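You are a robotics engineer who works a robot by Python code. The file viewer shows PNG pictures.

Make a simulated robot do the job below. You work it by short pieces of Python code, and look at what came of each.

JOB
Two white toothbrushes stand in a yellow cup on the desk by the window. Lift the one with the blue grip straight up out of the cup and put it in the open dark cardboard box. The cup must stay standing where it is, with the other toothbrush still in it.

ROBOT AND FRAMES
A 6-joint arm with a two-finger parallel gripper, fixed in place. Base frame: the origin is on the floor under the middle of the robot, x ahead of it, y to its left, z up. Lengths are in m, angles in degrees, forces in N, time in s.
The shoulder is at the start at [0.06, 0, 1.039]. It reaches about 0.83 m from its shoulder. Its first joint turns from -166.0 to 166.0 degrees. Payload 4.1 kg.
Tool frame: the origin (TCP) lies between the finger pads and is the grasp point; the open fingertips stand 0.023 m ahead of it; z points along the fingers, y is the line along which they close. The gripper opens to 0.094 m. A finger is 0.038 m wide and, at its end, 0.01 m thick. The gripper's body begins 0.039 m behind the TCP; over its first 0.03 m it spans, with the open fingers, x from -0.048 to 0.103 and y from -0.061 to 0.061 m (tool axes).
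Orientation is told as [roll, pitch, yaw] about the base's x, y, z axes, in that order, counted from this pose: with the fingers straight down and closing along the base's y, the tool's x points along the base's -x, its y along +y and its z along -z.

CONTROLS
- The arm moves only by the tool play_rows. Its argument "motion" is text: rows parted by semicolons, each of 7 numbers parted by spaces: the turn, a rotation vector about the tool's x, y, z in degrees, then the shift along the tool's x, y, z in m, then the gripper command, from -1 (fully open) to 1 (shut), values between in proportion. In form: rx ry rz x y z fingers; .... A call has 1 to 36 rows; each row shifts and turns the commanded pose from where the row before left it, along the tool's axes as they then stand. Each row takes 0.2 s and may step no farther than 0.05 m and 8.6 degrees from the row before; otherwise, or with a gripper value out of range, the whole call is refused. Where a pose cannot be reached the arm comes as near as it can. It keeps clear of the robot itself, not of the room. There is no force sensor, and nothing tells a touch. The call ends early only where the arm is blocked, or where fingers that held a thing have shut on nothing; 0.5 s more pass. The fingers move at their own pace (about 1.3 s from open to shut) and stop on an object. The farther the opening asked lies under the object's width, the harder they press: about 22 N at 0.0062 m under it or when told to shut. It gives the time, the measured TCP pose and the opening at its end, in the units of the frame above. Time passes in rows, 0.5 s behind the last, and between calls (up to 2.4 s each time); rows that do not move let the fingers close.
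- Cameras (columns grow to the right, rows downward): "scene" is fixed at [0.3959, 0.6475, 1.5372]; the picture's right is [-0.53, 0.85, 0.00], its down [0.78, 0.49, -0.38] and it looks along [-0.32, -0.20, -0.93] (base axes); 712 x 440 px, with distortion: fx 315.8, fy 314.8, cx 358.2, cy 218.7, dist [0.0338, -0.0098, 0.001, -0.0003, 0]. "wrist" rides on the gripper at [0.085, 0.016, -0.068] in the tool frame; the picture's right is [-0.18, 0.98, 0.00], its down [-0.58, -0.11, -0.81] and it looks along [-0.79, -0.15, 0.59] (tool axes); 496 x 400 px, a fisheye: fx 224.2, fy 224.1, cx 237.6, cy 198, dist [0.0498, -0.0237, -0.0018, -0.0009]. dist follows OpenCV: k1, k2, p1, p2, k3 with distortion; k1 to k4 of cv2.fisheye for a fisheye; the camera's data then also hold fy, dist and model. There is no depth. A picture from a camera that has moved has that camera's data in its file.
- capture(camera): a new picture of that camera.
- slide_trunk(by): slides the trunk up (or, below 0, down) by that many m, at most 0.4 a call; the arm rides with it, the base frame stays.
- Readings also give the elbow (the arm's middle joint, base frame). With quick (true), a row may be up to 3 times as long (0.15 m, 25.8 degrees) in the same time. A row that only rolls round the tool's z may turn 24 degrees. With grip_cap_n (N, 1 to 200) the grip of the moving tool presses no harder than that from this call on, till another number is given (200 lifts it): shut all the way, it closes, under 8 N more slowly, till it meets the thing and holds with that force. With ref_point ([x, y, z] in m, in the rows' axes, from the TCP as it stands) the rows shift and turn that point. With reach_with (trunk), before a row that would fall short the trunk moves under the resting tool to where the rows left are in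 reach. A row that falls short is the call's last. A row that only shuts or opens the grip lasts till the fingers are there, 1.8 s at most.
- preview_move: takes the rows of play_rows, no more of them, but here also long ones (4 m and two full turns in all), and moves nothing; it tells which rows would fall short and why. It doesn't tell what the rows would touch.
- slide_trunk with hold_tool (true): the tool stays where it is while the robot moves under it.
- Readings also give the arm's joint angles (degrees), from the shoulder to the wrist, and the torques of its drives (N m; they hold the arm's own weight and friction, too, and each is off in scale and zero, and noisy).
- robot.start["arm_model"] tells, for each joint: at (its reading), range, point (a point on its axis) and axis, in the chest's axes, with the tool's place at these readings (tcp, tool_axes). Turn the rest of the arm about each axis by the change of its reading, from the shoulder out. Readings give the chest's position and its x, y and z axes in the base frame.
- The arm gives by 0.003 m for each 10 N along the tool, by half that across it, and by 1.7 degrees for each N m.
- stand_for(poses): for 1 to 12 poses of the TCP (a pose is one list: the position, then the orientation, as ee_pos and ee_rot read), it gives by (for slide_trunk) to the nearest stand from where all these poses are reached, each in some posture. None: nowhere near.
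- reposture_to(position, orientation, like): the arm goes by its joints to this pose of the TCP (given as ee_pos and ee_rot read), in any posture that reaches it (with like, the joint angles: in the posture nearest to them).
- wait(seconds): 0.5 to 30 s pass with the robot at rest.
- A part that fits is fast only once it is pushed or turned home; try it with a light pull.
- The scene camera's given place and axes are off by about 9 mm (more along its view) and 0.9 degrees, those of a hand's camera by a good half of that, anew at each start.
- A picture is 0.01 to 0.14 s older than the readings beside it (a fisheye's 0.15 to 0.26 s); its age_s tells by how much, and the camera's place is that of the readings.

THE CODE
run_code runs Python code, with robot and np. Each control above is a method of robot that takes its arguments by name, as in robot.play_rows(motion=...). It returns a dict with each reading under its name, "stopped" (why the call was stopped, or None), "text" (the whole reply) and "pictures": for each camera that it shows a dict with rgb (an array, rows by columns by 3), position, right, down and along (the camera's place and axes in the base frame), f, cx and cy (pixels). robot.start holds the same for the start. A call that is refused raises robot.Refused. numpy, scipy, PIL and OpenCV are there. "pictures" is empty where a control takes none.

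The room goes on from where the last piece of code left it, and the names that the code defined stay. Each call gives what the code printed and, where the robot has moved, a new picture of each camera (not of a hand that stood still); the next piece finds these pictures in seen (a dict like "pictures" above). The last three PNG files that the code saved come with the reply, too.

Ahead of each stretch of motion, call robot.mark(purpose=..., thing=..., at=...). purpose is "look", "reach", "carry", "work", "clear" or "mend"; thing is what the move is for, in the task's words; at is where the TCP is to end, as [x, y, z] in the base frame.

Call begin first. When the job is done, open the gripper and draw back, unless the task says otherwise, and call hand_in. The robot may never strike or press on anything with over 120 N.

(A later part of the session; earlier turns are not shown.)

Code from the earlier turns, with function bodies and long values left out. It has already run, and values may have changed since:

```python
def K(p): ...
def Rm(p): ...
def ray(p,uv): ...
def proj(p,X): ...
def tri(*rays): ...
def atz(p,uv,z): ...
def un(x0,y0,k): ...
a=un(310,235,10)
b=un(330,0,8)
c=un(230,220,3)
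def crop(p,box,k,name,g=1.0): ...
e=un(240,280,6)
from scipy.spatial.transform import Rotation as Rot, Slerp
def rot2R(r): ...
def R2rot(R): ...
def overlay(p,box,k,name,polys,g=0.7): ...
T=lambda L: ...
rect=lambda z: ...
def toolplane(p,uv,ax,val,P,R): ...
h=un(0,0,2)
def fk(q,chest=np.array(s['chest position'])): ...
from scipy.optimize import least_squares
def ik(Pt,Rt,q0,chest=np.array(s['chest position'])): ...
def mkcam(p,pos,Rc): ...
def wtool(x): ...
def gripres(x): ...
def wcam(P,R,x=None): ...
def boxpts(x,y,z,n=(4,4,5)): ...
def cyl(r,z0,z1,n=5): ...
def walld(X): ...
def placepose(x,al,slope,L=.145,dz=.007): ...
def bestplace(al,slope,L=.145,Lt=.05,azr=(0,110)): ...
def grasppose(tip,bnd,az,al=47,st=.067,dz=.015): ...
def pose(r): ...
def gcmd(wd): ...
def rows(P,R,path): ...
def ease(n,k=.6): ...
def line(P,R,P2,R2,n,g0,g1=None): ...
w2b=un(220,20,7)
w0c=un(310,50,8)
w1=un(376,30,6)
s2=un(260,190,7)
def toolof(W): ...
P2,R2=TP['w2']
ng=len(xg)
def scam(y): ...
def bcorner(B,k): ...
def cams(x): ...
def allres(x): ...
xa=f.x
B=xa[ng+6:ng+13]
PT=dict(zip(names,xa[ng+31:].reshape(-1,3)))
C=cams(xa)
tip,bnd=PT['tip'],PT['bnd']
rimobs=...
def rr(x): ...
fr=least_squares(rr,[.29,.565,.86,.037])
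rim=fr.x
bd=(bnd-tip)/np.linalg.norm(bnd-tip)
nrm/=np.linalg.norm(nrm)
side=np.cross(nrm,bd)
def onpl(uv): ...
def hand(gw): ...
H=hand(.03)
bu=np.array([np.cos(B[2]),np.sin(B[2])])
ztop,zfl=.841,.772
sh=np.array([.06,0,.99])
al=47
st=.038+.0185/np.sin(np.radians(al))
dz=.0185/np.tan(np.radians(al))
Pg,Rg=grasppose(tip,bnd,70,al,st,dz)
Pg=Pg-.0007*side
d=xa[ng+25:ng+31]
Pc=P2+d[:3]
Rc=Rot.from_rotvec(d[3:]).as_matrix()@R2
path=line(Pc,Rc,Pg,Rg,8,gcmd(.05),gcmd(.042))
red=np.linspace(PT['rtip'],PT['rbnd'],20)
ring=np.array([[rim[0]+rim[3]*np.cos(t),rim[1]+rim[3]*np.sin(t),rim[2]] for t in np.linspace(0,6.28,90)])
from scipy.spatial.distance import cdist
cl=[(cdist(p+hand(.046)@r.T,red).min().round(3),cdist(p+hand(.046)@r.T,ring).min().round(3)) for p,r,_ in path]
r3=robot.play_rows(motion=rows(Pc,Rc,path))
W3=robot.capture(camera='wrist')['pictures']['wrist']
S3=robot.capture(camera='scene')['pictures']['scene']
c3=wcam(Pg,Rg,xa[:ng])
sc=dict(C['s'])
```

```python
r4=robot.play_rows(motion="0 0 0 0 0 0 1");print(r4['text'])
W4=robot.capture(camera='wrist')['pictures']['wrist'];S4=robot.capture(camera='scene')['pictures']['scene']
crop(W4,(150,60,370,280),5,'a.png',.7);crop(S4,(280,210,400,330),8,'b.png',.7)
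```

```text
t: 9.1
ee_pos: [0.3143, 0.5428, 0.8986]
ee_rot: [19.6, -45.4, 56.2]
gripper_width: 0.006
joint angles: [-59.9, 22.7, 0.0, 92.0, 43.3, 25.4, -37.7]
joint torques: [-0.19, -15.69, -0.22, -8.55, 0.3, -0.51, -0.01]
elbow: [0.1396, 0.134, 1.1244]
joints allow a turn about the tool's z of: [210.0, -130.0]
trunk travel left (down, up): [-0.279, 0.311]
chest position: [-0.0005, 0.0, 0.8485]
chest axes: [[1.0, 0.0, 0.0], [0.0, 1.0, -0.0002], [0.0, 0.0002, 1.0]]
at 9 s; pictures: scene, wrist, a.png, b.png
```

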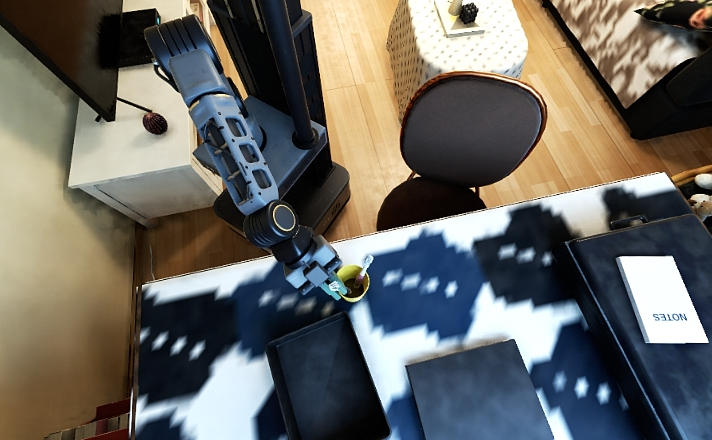

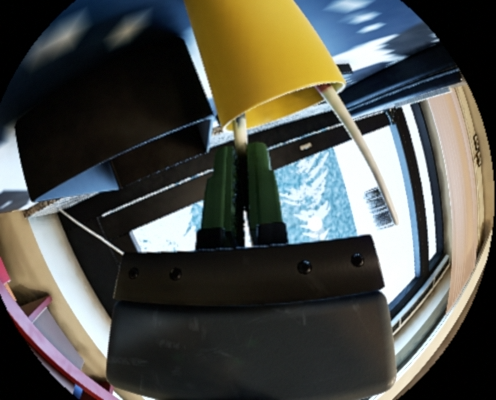

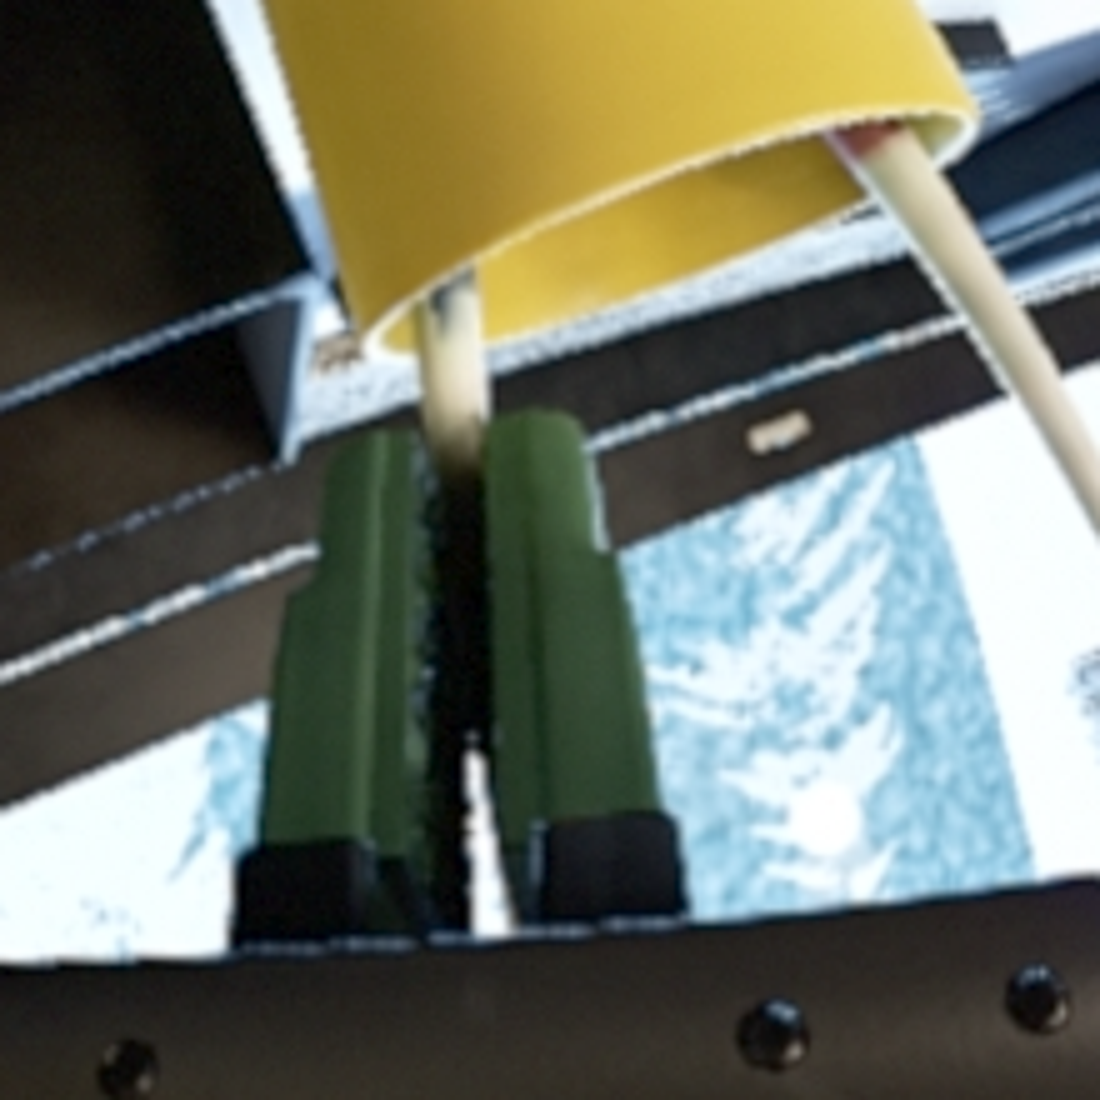

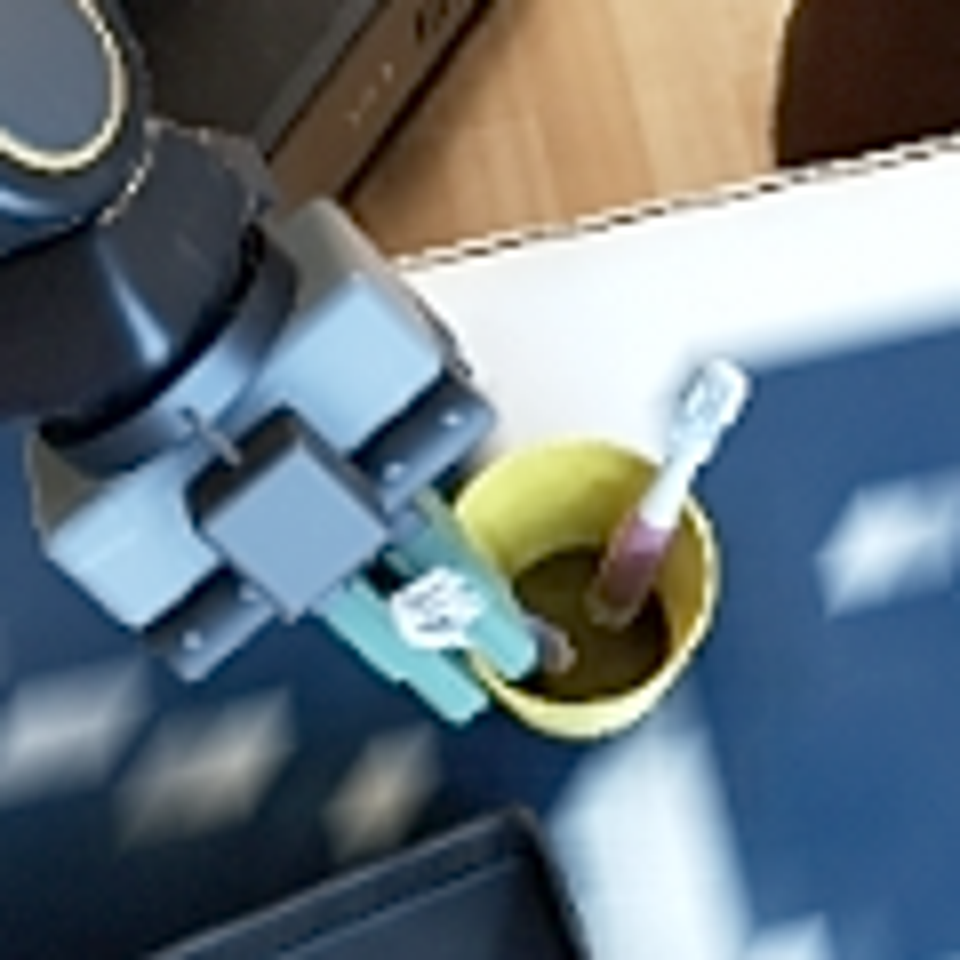

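```python
robot.mark(purpose="carry",thing="toothbrush with the blue grip",at=[0.314,0.542,1.039])
r5=robot.slide_trunk(by=0.14);print(r5['text'])
W5=robot.capture(camera='wrist')['pictures']['wrist'];S5=robot.capture(camera='scene')['pictures']['scene']
crop(W5,(130,0,370,260),4,'a.png',.7);crop(S5,(270,210,400,330),8,'b.png',.7)
```

```text
t: 11.3
ee_pos: [0.3148, 0.5435, 1.0369]
ee_rot: [19.6, -45.4, 56.2]
gripper_width: 0.006
joint angles: [-60.0, 22.7, 0.0, 92.1, 43.4, 25.2, -37.8]
joint torques: [-0.28, -16.56, 0.03, -9.21, 0.24, -0.42, 0.04]
elbow: [0.1369, 0.133, 1.2614]
trunk travel left (down, up): [-0.419, 0.171]
chest position: [0.0002, 0.0008, 0.9888]
chest axes: [[1.0, 0.0, 0.0], [0.0, 1.0, -0.0002], [0.0, 0.0002, 1.0]]
at 11 s; pictures: scene, wrist, a.png, b.png
```

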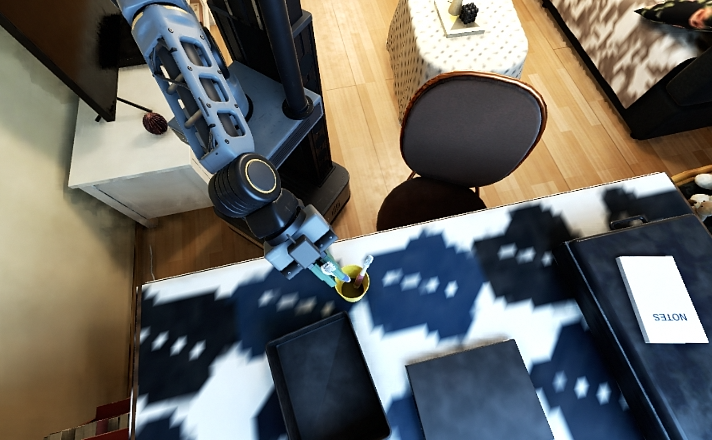

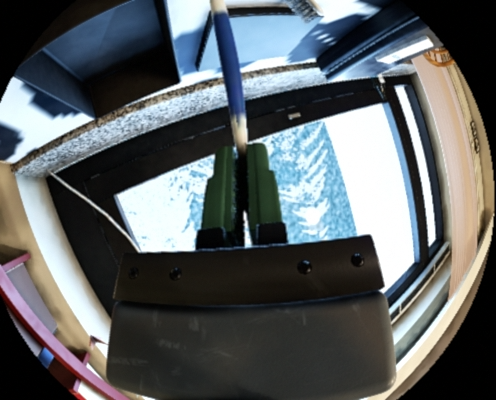

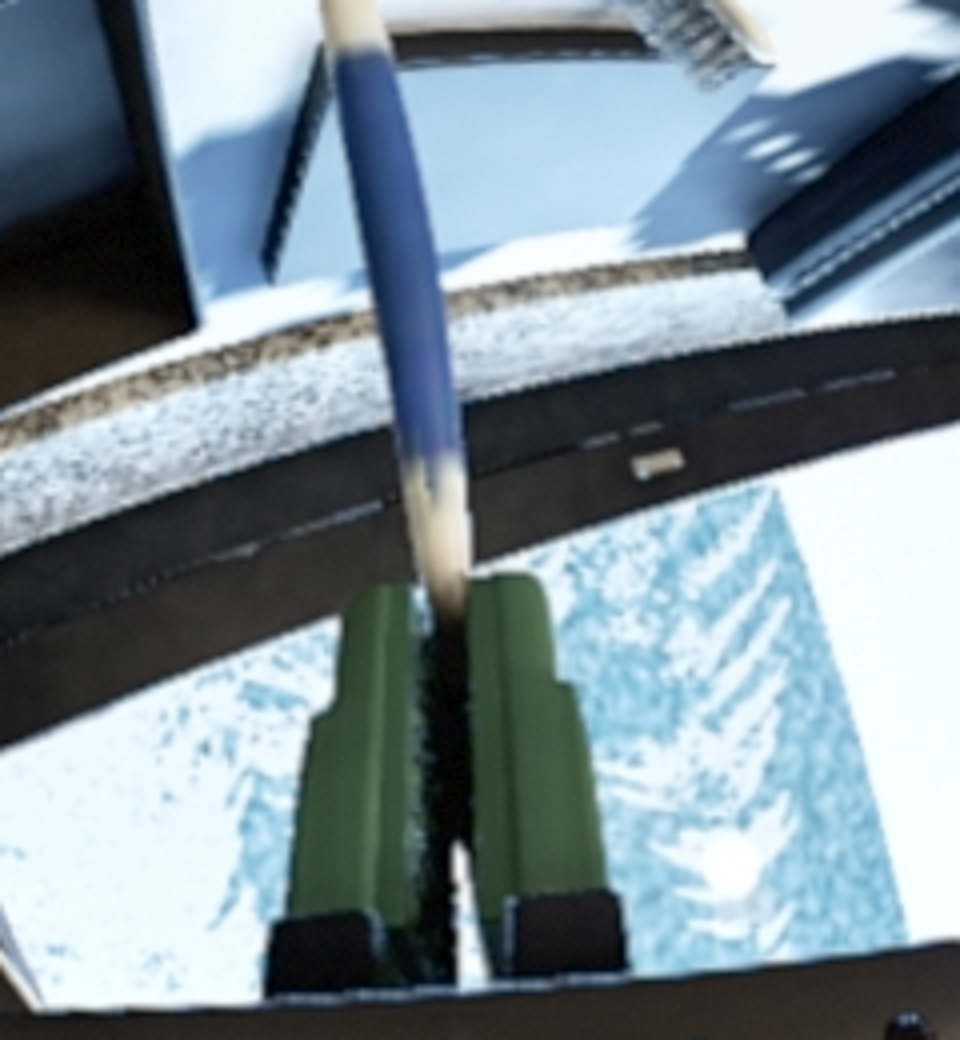

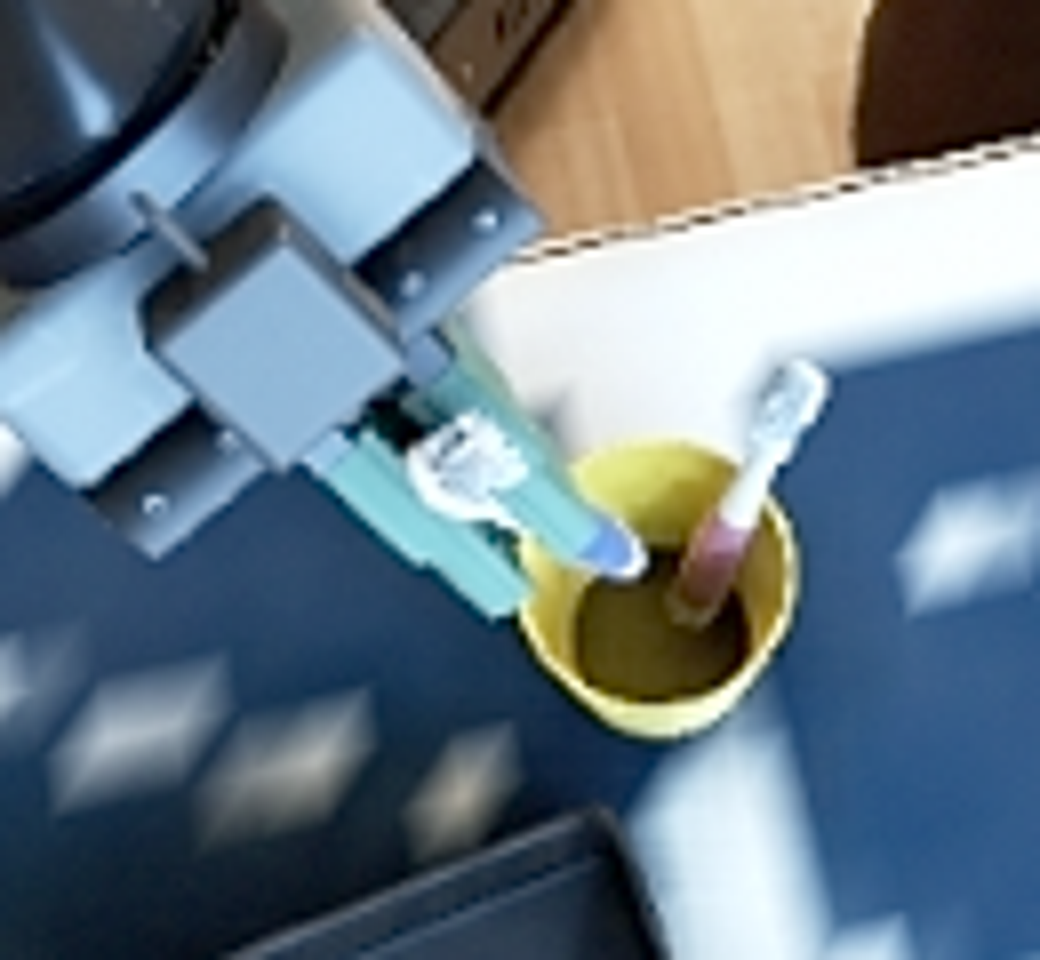

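```python
P5,R5=toolof(W5);print(P5,R2rot(R5));P5=(P5+np.array(r5['ee_pos'])+np.array(r4['ee_pos'])+[0,0,.14]+toolof(W4)[0]+[0,0,.14])/4;R5=rot2R([19.6,-45.3,56.2]);print(P5)
s5=un(270,210,8);w5=un(130,0,4);wt=wtool(xa[:ng])
def scene_ray_tool(uv,P,R):
    o,d=ray(C['s'],uv);return R.T@(o-P),R.T@d
print('blue lower end',tri(ray(wt,w5(363,58)),scene_ray_tool(s5(615,552),P5,R5)))
print('tip',toolplane(C['s'],s5(415,478),1,0,P5,R5))
bt=np.array([np.sin(np.radians(al)),0,np.cos(np.radians(al))]);Gt=np.array([0,0,dz-.001])
for q in [(363,58),(432,462)]:
    X,er=tri(ray(wt,w5(*q)),(Gt,bt));print(X,er,'s',st+(X-Gt)@bt)
best=bestplace(47,13,.182-st,st,(0,70));Pp,Rp,G,bdp=placepose(best.x,47,13);print(-best.fun,Pp,R2rot(Rp),np.degrees(best.x[2:]),np.linalg.norm(Pp-.177*Rp[:,2]-sh))
Pa=Pp+[0,0,.075]-.006*np.r_[bu,0]
def bez(pts,t):
    pts=[np.array(p) for p in pts]
    while len(pts)>1: pts=[(1-t)*p+t*q for p,q in zip(pts,pts[1:])]
    return pts[0]
sl=Slerp([0,1],Rot.from_matrix([R5,Rp]));print('turn',np.degrees(Rot.from_matrix(R5.T@Rp).magnitude()))
n=22
path=[(bez([P5,P5+[.07,.02,0],Pa+[-.025,-.02,.07],Pa],t),sl(min(t,1)).as_matrix(),1) for t in ease(n,.55)]
brush=np.array([Gt+bt*(u-st) for u in np.linspace(0,.185,20)])
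q=r5['joint angles']
for p,r,_ in path:
    q,er=ik(p,r,q,np.array(r5['chest position']));X=p+np.vstack([hand(.006),brush])@r.T
    print(q.round(),round(er,4),'red',cdist(X,red).min().round(3),'rim',cdist(X,ring).min().round(3),'box',walld(X).min().round(3),'butt',X[-1].round(3))
m=rows(P5,R5,path);print(robot.preview_move(motion=m+'; '+rows(Pa,Rp,line(Pa,Rp,Pp,Rp,5,1)))['text'])
```

```text
[0.3141 0.5434 1.0379] [ 19.5057 -45.439   56.3898]
[0.3146 0.543  1.0381]
blue lower end (array([ 0.0755, -0.0018,  0.0883]), [0.000303907050185221, 0.00030390705018521483])
tip [-0.0354  0.     -0.0213]
[ 0.0756 -0.001   0.0866] [0.0009616410408079834, 0.0009616410408079837] s 0.16653284242812288
[0.0255 0.     0.0401] [2.0569728178548566e-05, 2.0569728178547566e-05] s 0.09820457435106962
0.018160004823844583 [0.4667 0.6139 0.8212] [ -16.3458   28.5722 -167.6301] [23.7307 14.6942] 0.6439894789329819
turn 142.01925416661607
[-59.  24.   0.  90.  41.  27. -39.] 0.0 red 0.051 rim 0.052 box 0.065 butt [0.298 0.563 0.908]
[-59.  25.   0.  88.  39.  29. -42.] 0.0 red 0.062 rim 0.047 box 0.063 butt [0.309 0.56  0.906]
[-58.  26.   0.  86.  37.  31. -45.] 0.0 red 0.075 rim 0.044 box 0.061 butt [0.323 0.558 0.904]
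[-58.  28.   0.  83.  35.  34. -48.] 0.0 red 0.089 rim 0.046 box 0.058 butt [0.338 0.556 0.901]
[-57.  30.   0.  79.  32.  36. -52.] 0.0 red 0.106 rim 0.053 box 0.056 butt [0.356 0.554 0.899]
[-57.  32.   0.  76.  29.  39. -57.] 0.0 red 0.123 rim 0.066 box 0.053 butt [0.375 0.553 0.896]
[-56.  35.   0.  72.  27.  42. -61.] 0.0 red 0.13 rim 0.083 box 0.05 butt [0.395 0.553 0.893]
[-56.  37.   0.  68.  24.  44. -66.] 0.0 red 0.134 rim 0.101 box 0.05 butt [0.416 0.555 0.89 ]
[-56.  40.   0.  64.  21.  46. -72.] 0.0 red 0.133 rim 0.118 box 0.054 butt [0.437 0.557 0.887]
[-56.  43.   0.  60.  18.  48. -77.] 0.0 red 0.132 rim 0.132 box 0.062 butt [0.458 0.562 0.884]
[-56.  46.   0.  56.  15.  50. -83.] 0.0 red 0.134 rim 0.133 box 0.06 butt [0.478 0.567 0.882]
[-56.  49.   0.  53.  12.  51. -89.] 0.0 red 0.137 rim 0.128 box 0.05 butt [0.497 0.574 0.879]
[-56.  51.   0.  49.   9.  52. -94.] 0.0 red 0.141 rim 0.124 box 0.042 butt [0.514 0.583 0.877]
[ -57.   54.    0.   46.    6.   52. -100.] 0.0 red 0.141 rim 0.122 box 0.037 butt [0.529 0.592 0.874]
[ -57.   56.    0.   43.    3.   53. -106.] 0.0 red 0.142 rim 0.122 box 0.032 butt [0.542 0.602 0.872]
[ -57.   59.    0.   41.    0.   52. -111.] 0.0 red 0.144 rim 0.123 box 0.029 butt [0.552 0.613 0.869]
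[ -57.   61.    0.   39.   -2.   52. -116.] 0.0 red 0.146 rim 0.116 box 0.026 butt [0.561 0.623 0.867]
[ -58.   62.    0.   38.   -4.   51. -120.] 0.0 red 0.146 rim 0.11 box 0.024 butt [0.567 0.633 0.864]
[ -58.   64.    0.   37.   -6.   50. -124.] 0.0 red 0.144 rim 0.106 box 0.023 butt [0.572 0.642 0.862]
[ -58.   65.    0.   37.   -8.   49. -128.] 0.0 red 0.143 rim 0.103 box 0.023 butt [0.575 0.65  0.859]
[ -58.   66.    0.   36.  -10.   47. -131.] 0.0 red 0.14 rim 0.102 box 0.023 butt [0.577 0.657 0.857]
[ -58.   66.    0.   36.  -11.   46. -133.] 0.0 red 0.137 rim 0.1 box 0.024 butt [0.578 0.663 0.855]
every row is in reach
at 11 s; pictures: scene, wrist
```

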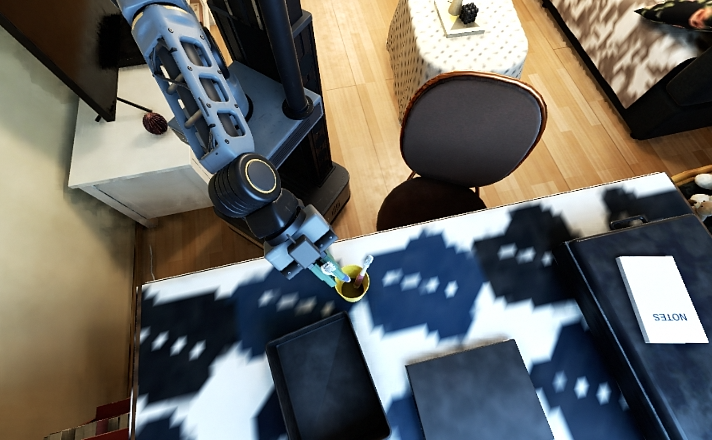

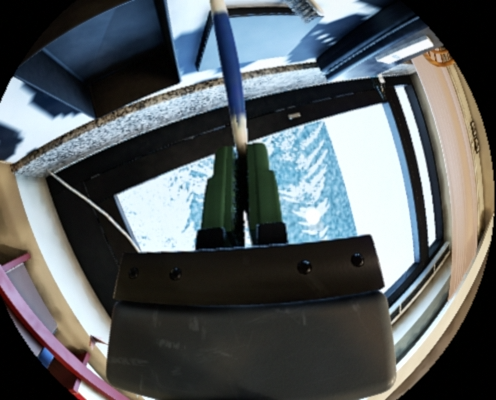

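```python
robot.mark(purpose="carry",thing="toothbrush with the blue grip",at=[float(v) for v in Pp.round(3)])
r6=robot.play_rows(motion=m);print(r6['text'])
W6=robot.capture(camera='wrist')['pictures']['wrist'];S6=robot.capture(camera='scene')['pictures']['scene']
P6,R6=toolof(W6);print(P6,R2rot(R6),Pa,R2rot(Rp))
def edges(z):
    cs=[bcorner(B,k+(z,)) for k in [(-1,-1),(-1,1),(1,1),(1,-1),(-1,-1)]];return np.vstack([np.linspace(p,q,6) for p,q in zip(cs,cs[1:])])
c6=wcam(P6,R6,xa[:ng]);c6['rgb']=W6['rgb'];sc['rgb']=S6['rgb']
overlay(c6,(0,0,496,400),2,'a.png',[(edges(1),(0,255,0)),((P6+brush@R6.T)[[0,10,17]],(255,0,0))],.6)
overlay(sc,(230,240,430,440),5,'b.png',[(edges(1),(0,255,0)),((P6+brush@R6.T)[[0,-1]],(255,0,0))],.6)
```

```text
t: 16.2
ee_pos: [0.4627, 0.6072, 0.8955]
ee_rot: [-16.4, 28.5, -167.6]
gripper_width: 0.0059
joint angles: [-58.4, 66.3, 0.0, 36.1, -10.7, 46.4, -133.0]
joint torques: [-0.3, -24.32, -0.17, -8.75, -0.19, -0.62, 0.05]
elbow: [0.2206, 0.2575, 1.0822]
joints allow a turn about the tool's z of: [300.0, -40.0]
trunk travel left (down, up): [-0.419, 0.171]
chest position: [0.0002, 0.0009, 0.9888]
chest axes: [[1.0, 0.0, 0.0], [0.0, 1.0, -0.0003], [0.0, 0.0003, 1.0]]
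[0.4631 0.6086 0.8966] [ -16.2173   28.4182 -167.4269] [0.4631 0.609  0.8962] [ -16.3458   28.5722 -167.6301]
at 16 s; pictures: scene, wrist, a.png, b.png
```

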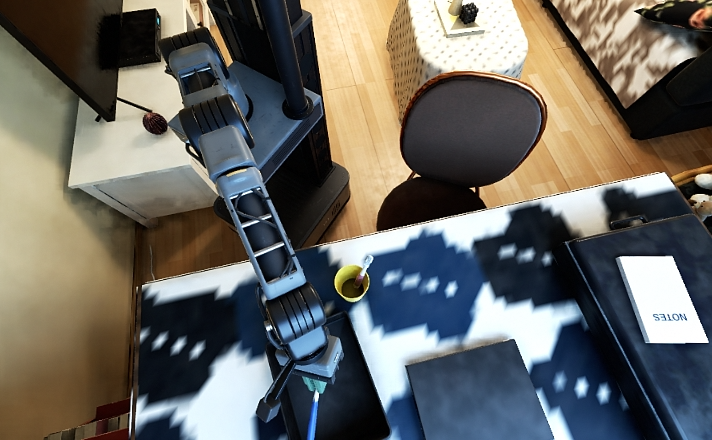

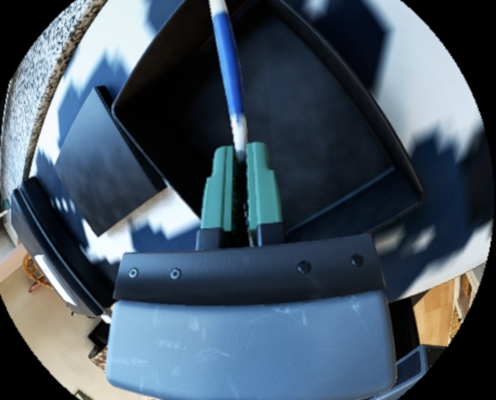

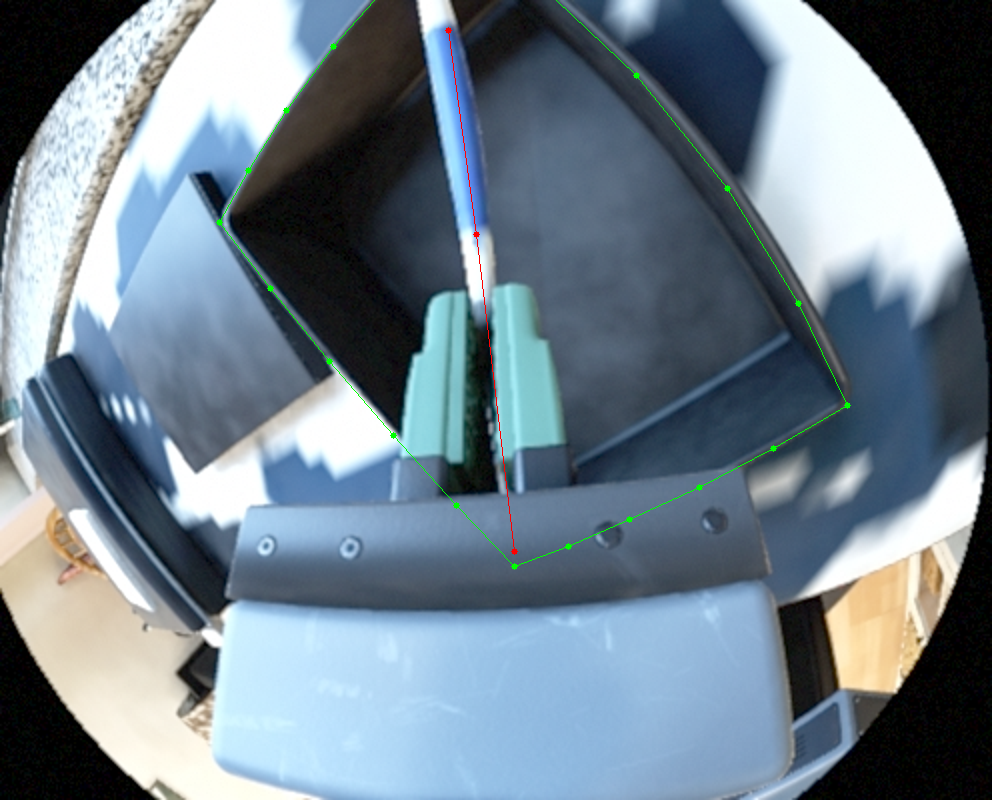

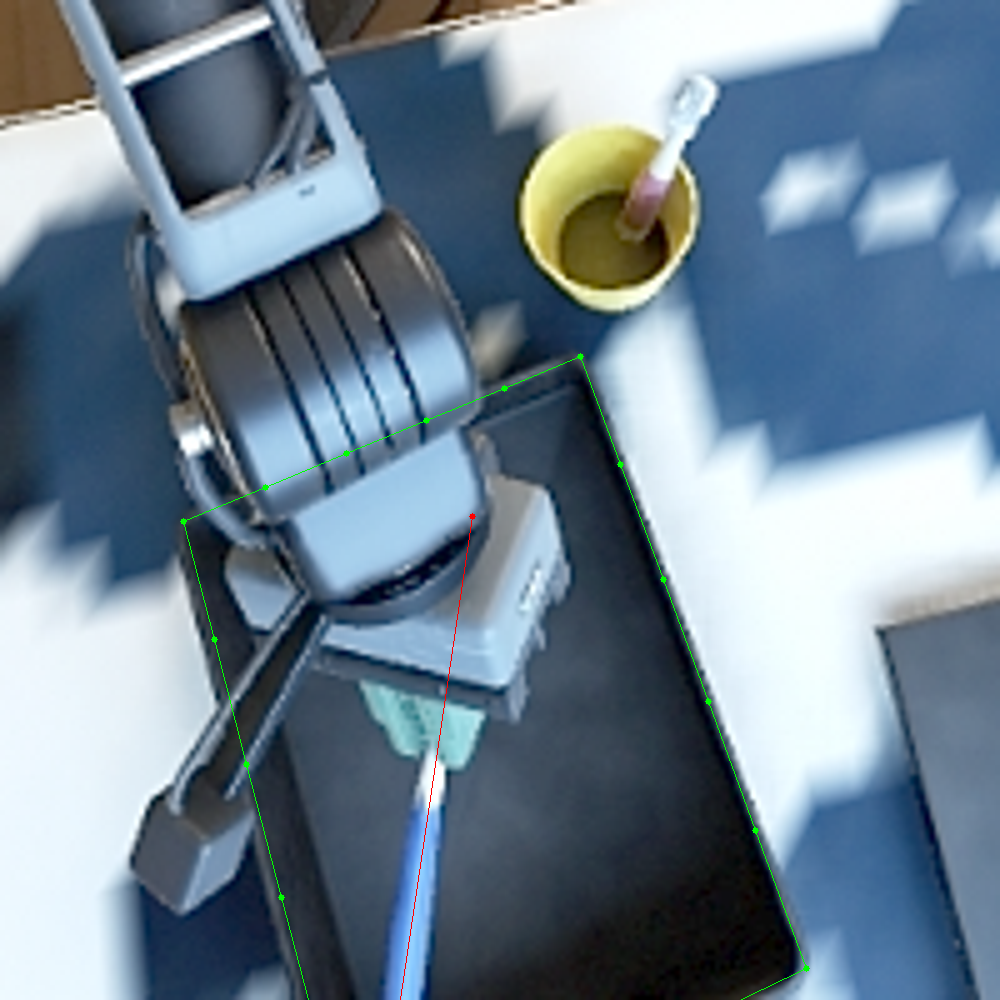

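```python
print('A floor',tri(ray(c6,h(783,337)),ray(C['s'],e(222,400))))
print('laptop corner',tri(ray(c6,h(313,386)),ray(C['s'],c(527,437))), atz(c6,h(335,373),.767),atz(C['w0'],w0c(925,150),.767),tri(ray(c6,h(335,373)),ray(C['w0'],w0c(925,150))))
def inner(z):
    B2=B.copy();B2[3]-=.004;B2[4]-=.004;B2[5]=z
    cs=[bcorner(B2,k+(0,)) for k in [(-1,-1),(-1,1),(1,1),(1,-1),(-1,-1)]];return np.vstack([np.linspace(p,q,8) for p,q in zip(cs,cs[1:])])
overlay(c6,(100,0,440,260),4,'a.png',[(inner(.772),(0,255,0))],.45)
for L in (.182,.19):
    bb=Pp+Rp@(Gt+bt*(L-st)+[0,-.002,.002]);print(L,bb,walld(bb[None]))
print((Pp+hand(.03)@Rp.T)[:,2].min(),walld(Pp+hand(.03)@Rp.T).min(), Pp+Rp@(Gt-bt*st), Rp[:,1])
```

```text
A floor (array([0.4786, 0.4915, 0.7668]), [0.0009358725422752977, 0.0009358725422753979])
laptop corner (array([0.3619, 0.7507, 0.7849]), [0.00025969956604987647, 0.0002596995660497881]) [0.366  0.7453 0.767 ] [0.3604 0.75   0.767 ] (array([0.3618, 0.7508, 0.7628]), [0.0022717568455584967, 0.0022717568455583466])
0.182 [0.579  0.669  0.7797] [0.0196]
0.19 [0.5861 0.6722 0.7779] [0.0128]
0.7863451548482348 0.018160004823844583 [0.4165 0.5951 0.8218] [ 0.337  -0.9085 -0.2472]
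at 16 s; pictures: a.png
```

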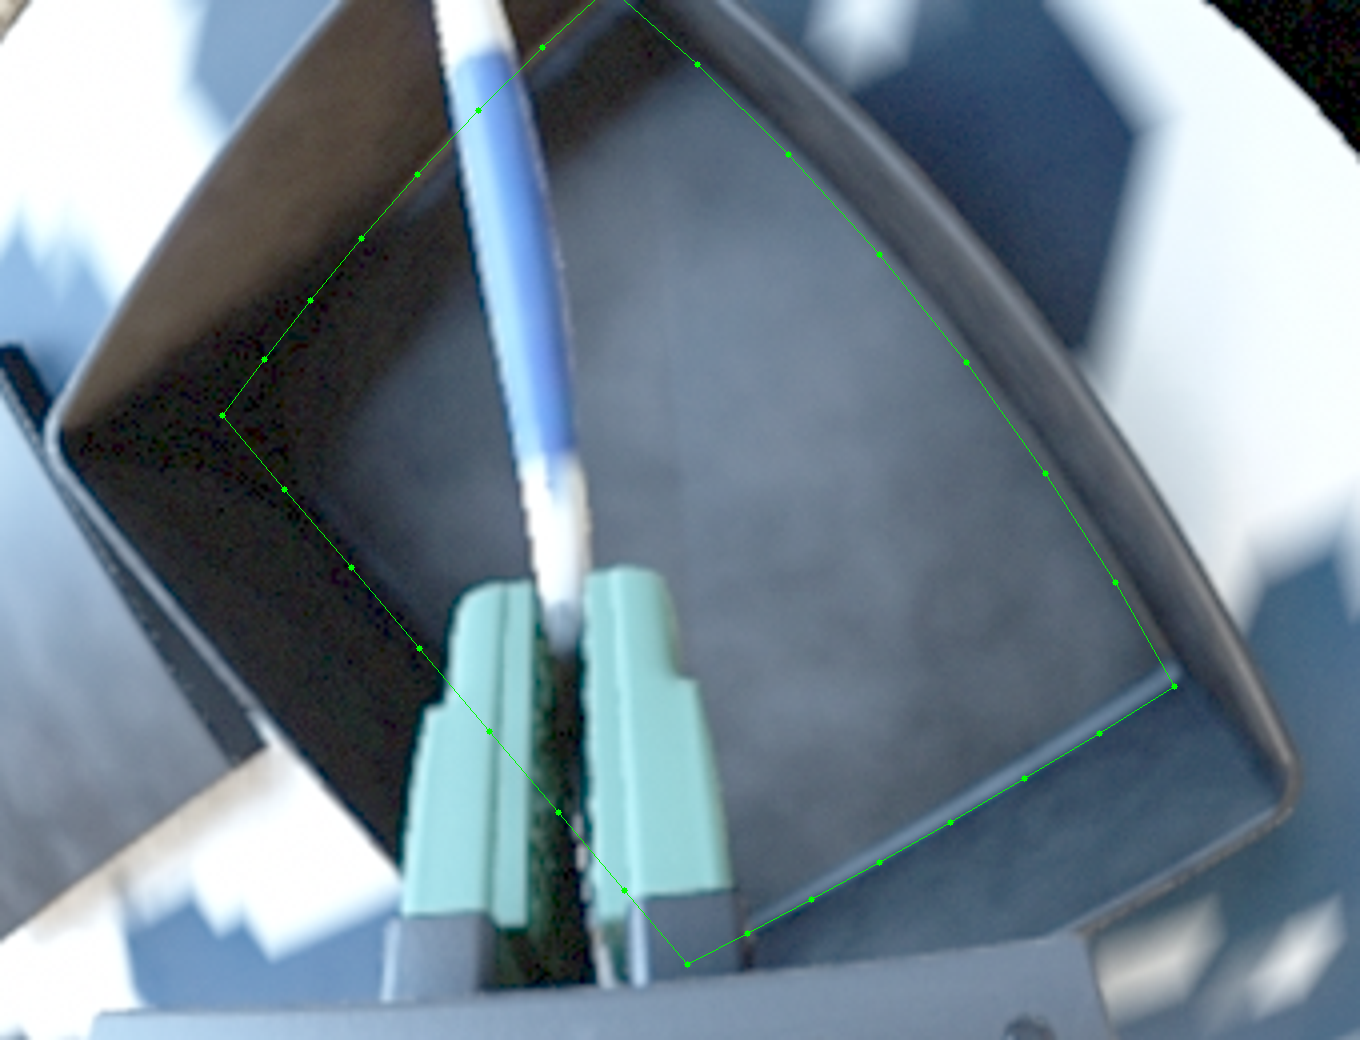

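```python
Pp2=Pp+[0,0,-.004]
robot.mark(purpose="carry",thing="toothbrush with the blue grip",at=[float(v) for v in Pp2.round(3)])
path=line(Pa,Rp,Pp2,Rp,8,1)
print([walld(p+hand(.006)@r.T).min().round(3) for p,r,_ in path])
r7=robot.play_rows(motion=rows(Pa,Rp,path));print(r7['text'])
W7=robot.capture(camera='wrist')['pictures']['wrist'];S7=robot.capture(camera='scene')['pictures']['scene']
crop(W7,(0,0,496,400),2,'a.png',.6);crop(S7,(230,240,430,440),5,'b.png',.6)
```

```text
[np.float64(0.061), np.float64(0.053), np.float64(0.044), np.float64(0.035), np.float64(0.029), np.float64(0.023), np.float64(0.019), np.float64(0.016)]
t: 18.0
ee_pos: [0.4631, 0.6132, 0.8173]
ee_rot: [-16.3, 28.5, -167.7]
gripper_width: 0.0059
joint angles: [-58.5, 74.3, 0.0, 34.0, -11.9, 40.7, -131.1]
joint torques: [0.05, -25.07, -0.24, -8.54, -0.28, -0.64, -0.02]
elbow: [0.2227, 0.2649, 1.0421]
joints allow a turn about the tool's z of: [300.0, -40.0]
trunk travel left (down, up): [-0.419, 0.171]
chest position: [0.0002, 0.0009, 0.9888]
chest axes: [[1.0, 0.0, 0.0], [0.0, 1.0, -0.0003], [0.0, 0.0003, 1.0]]
at 18 s; pictures: scene, wrist, a.png, b.png
```

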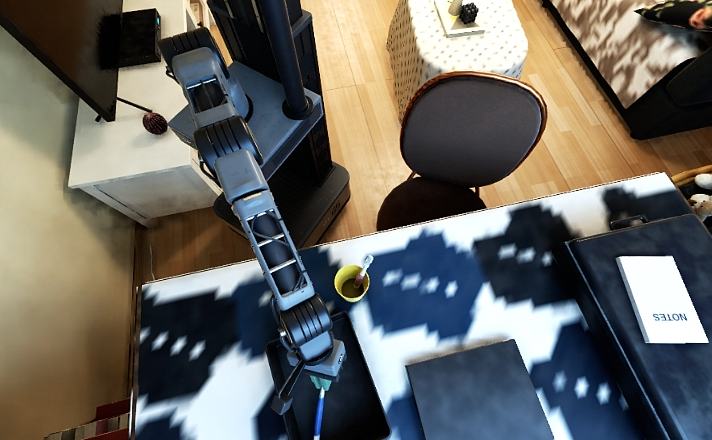

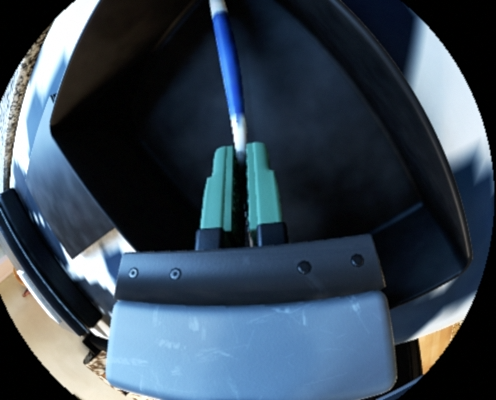

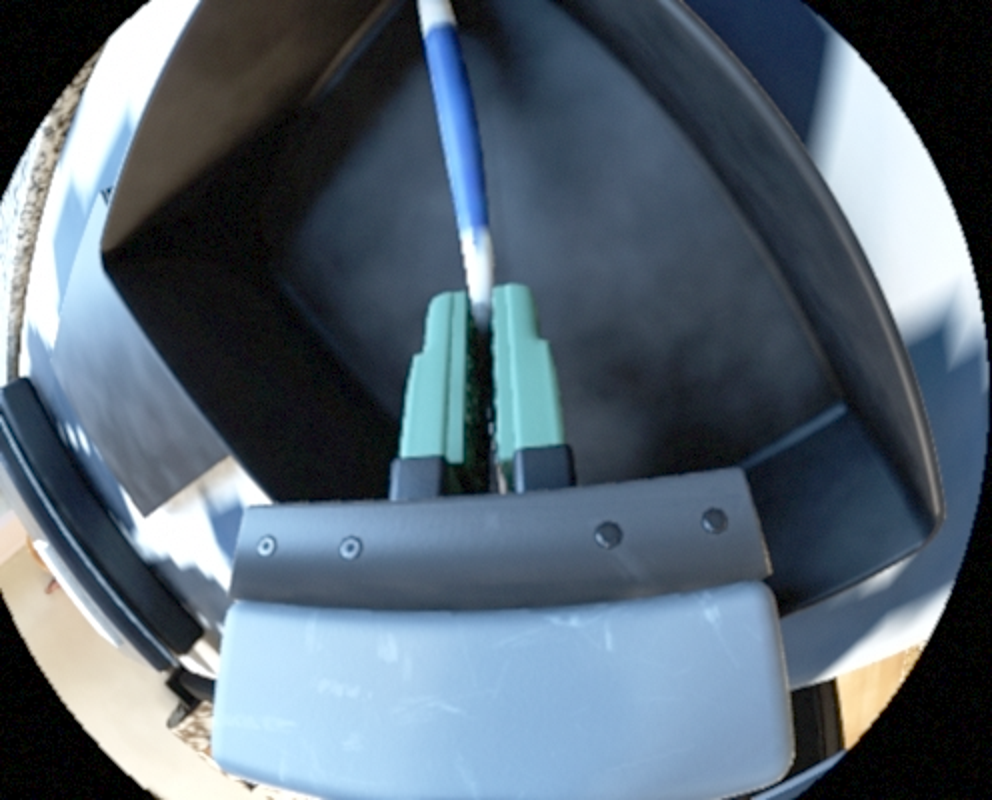

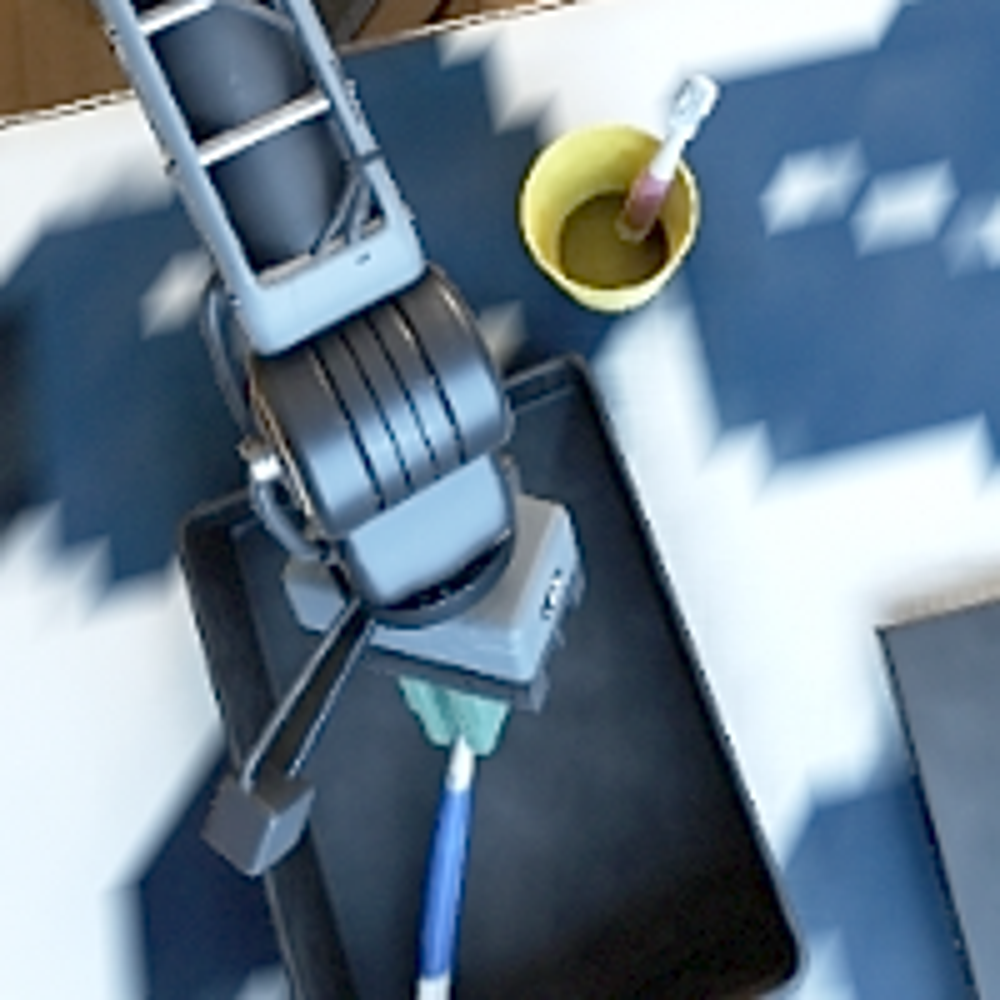

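```python
Pe=Pp2+[0,0,.17]-.07*np.r_[bu,0]
ts=ease(10)
path=[(bez([Pp2,Pp2+[0,0,.11],Pe],t),Rp,gcmd(.036+(.094-.036)*np.clip((t-.2)/.6,0,1))) for t in ts]
print([(walld(p+hand((1-gv)*.047)@r.T).min().round(3),cdist(p+hand(.094)@r.T,red).min().round(3)) for p,r,gv in path])
m="0 0 0 0 0 0 %.3f; 0 0 0 0 0 0 %.3f; "%(gcmd(.036),gcmd(.036))+rows(Pp2,Rp,path)
pv=robot.preview_move(motion=m)['text'];print(pv)
if 'every row' in pv:
    robot.mark(purpose="clear",thing="toothbrush with the blue grip",at=[float(v) for v in Pe.round(3)])
    r8=robot.play_rows(motion=m);print(r8['text'])
    W8=robot.capture(camera='wrist')['pictures']['wrist'];S8=robot.capture(camera='scene')['pictures']['scene']
    crop(W8,(0,0,496,400),2,'a.png',.6);crop(S8,(230,240,430,440),5,'b.png',.6)
```

```text
[(np.float64(0.022), np.float64(0.118)), (np.float64(0.031), np.float64(0.123)), (np.float64(0.043), np.float64(0.129)), (np.float64(0.048), np.float64(0.134)), (np.float64(0.061), np.float64(0.139)), (np.float64(0.065), np.float64(0.139)), (np.float64(0.073), np.float64(0.14)), (np.float64(0.084), np.float64(0.14)), (np.float64(0.094), np.float64(0.14)), (np.float64(0.101), np.float64(0.14))]
every row is in reach
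t: 21.5
ee_pos: [0.4232, 0.5567, 0.9887]
ee_rot: [-16.5, 28.6, -167.8]
gripper_width: 0.0939
joint angles: [-58.9, 42.9, 0.0, 62.8, -11.6, 43.1, -131.3]
joint torques: [-0.13, -20.1, -0.44, -9.2, -0.19, -0.51, 0.02]
elbow: [0.1831, 0.2049, 1.1962]
joints allow a turn about the tool's z of: [300.0, -40.0]
trunk travel left (down, up): [-0.419, 0.171]
chest position: [0.0002, 0.0009, 0.9888]
chest axes: [[1.0, 0.0, 0.0], [0.0, 1.0, -0.0003], [0.0, 0.0003, 1.0]]
at 22 s; pictures: scene, wrist, a.png, b.png
```

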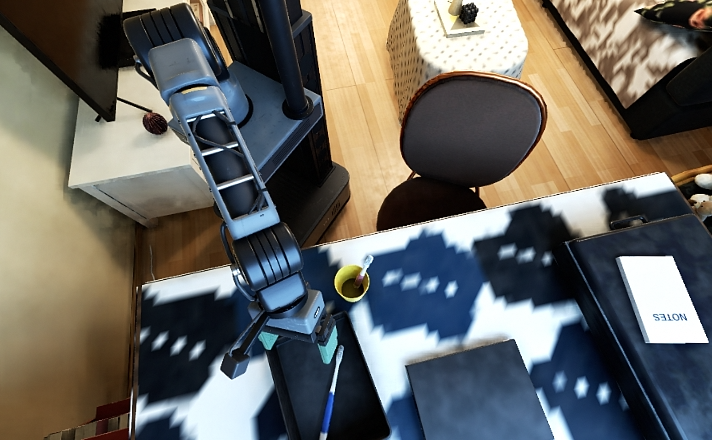

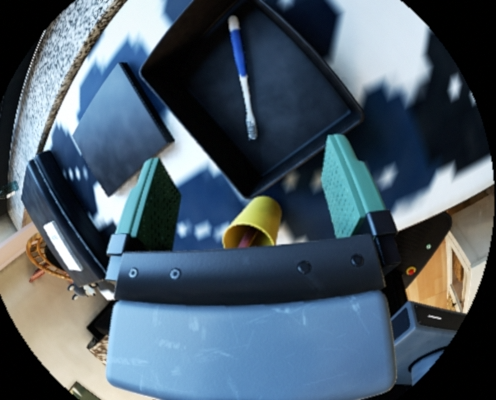

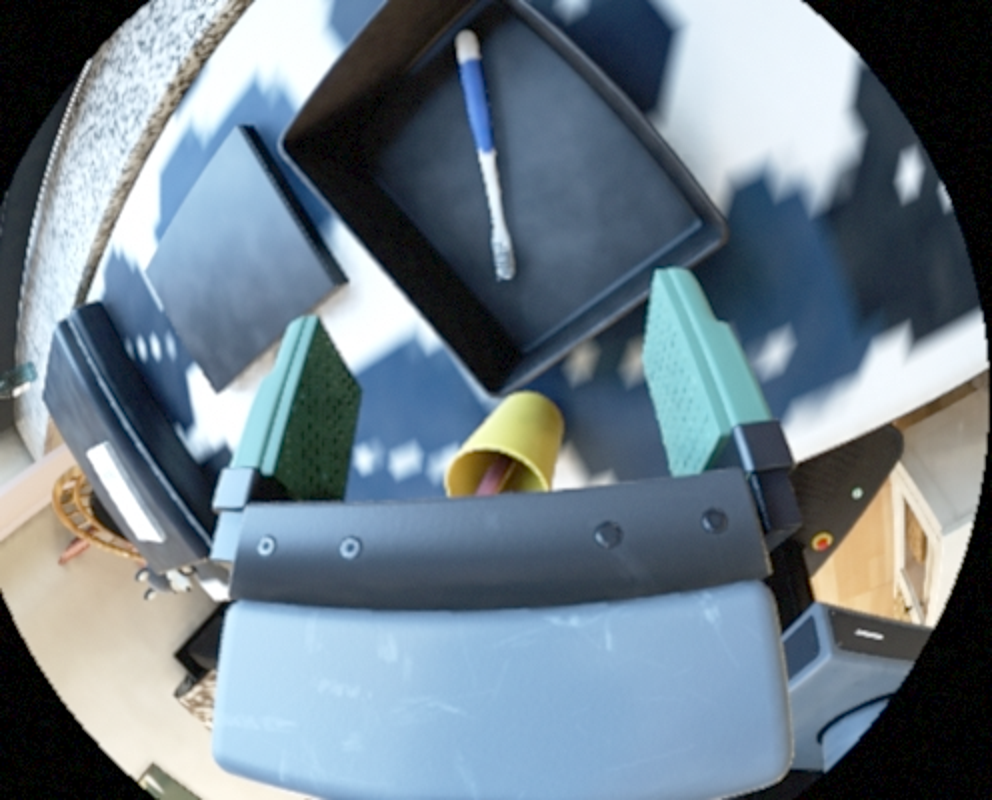

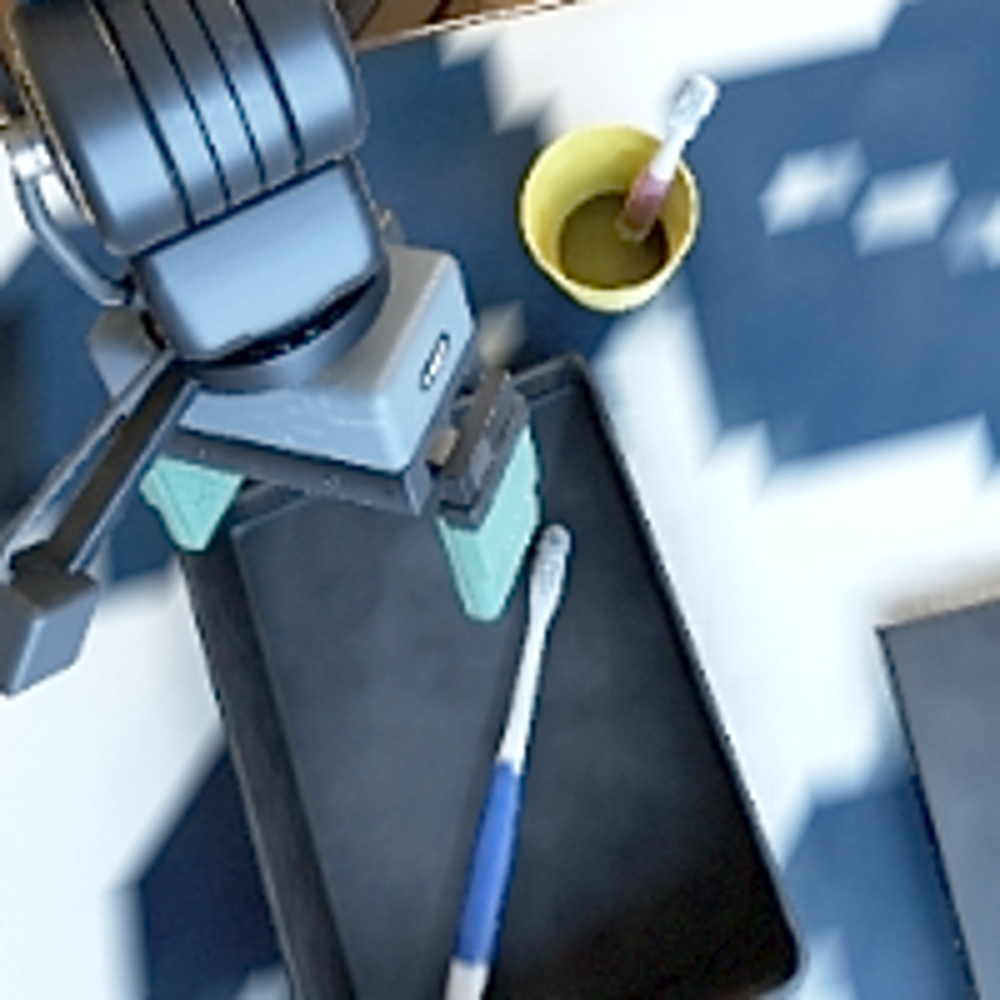

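Request:
hand_in()

```text
Handed in.
```

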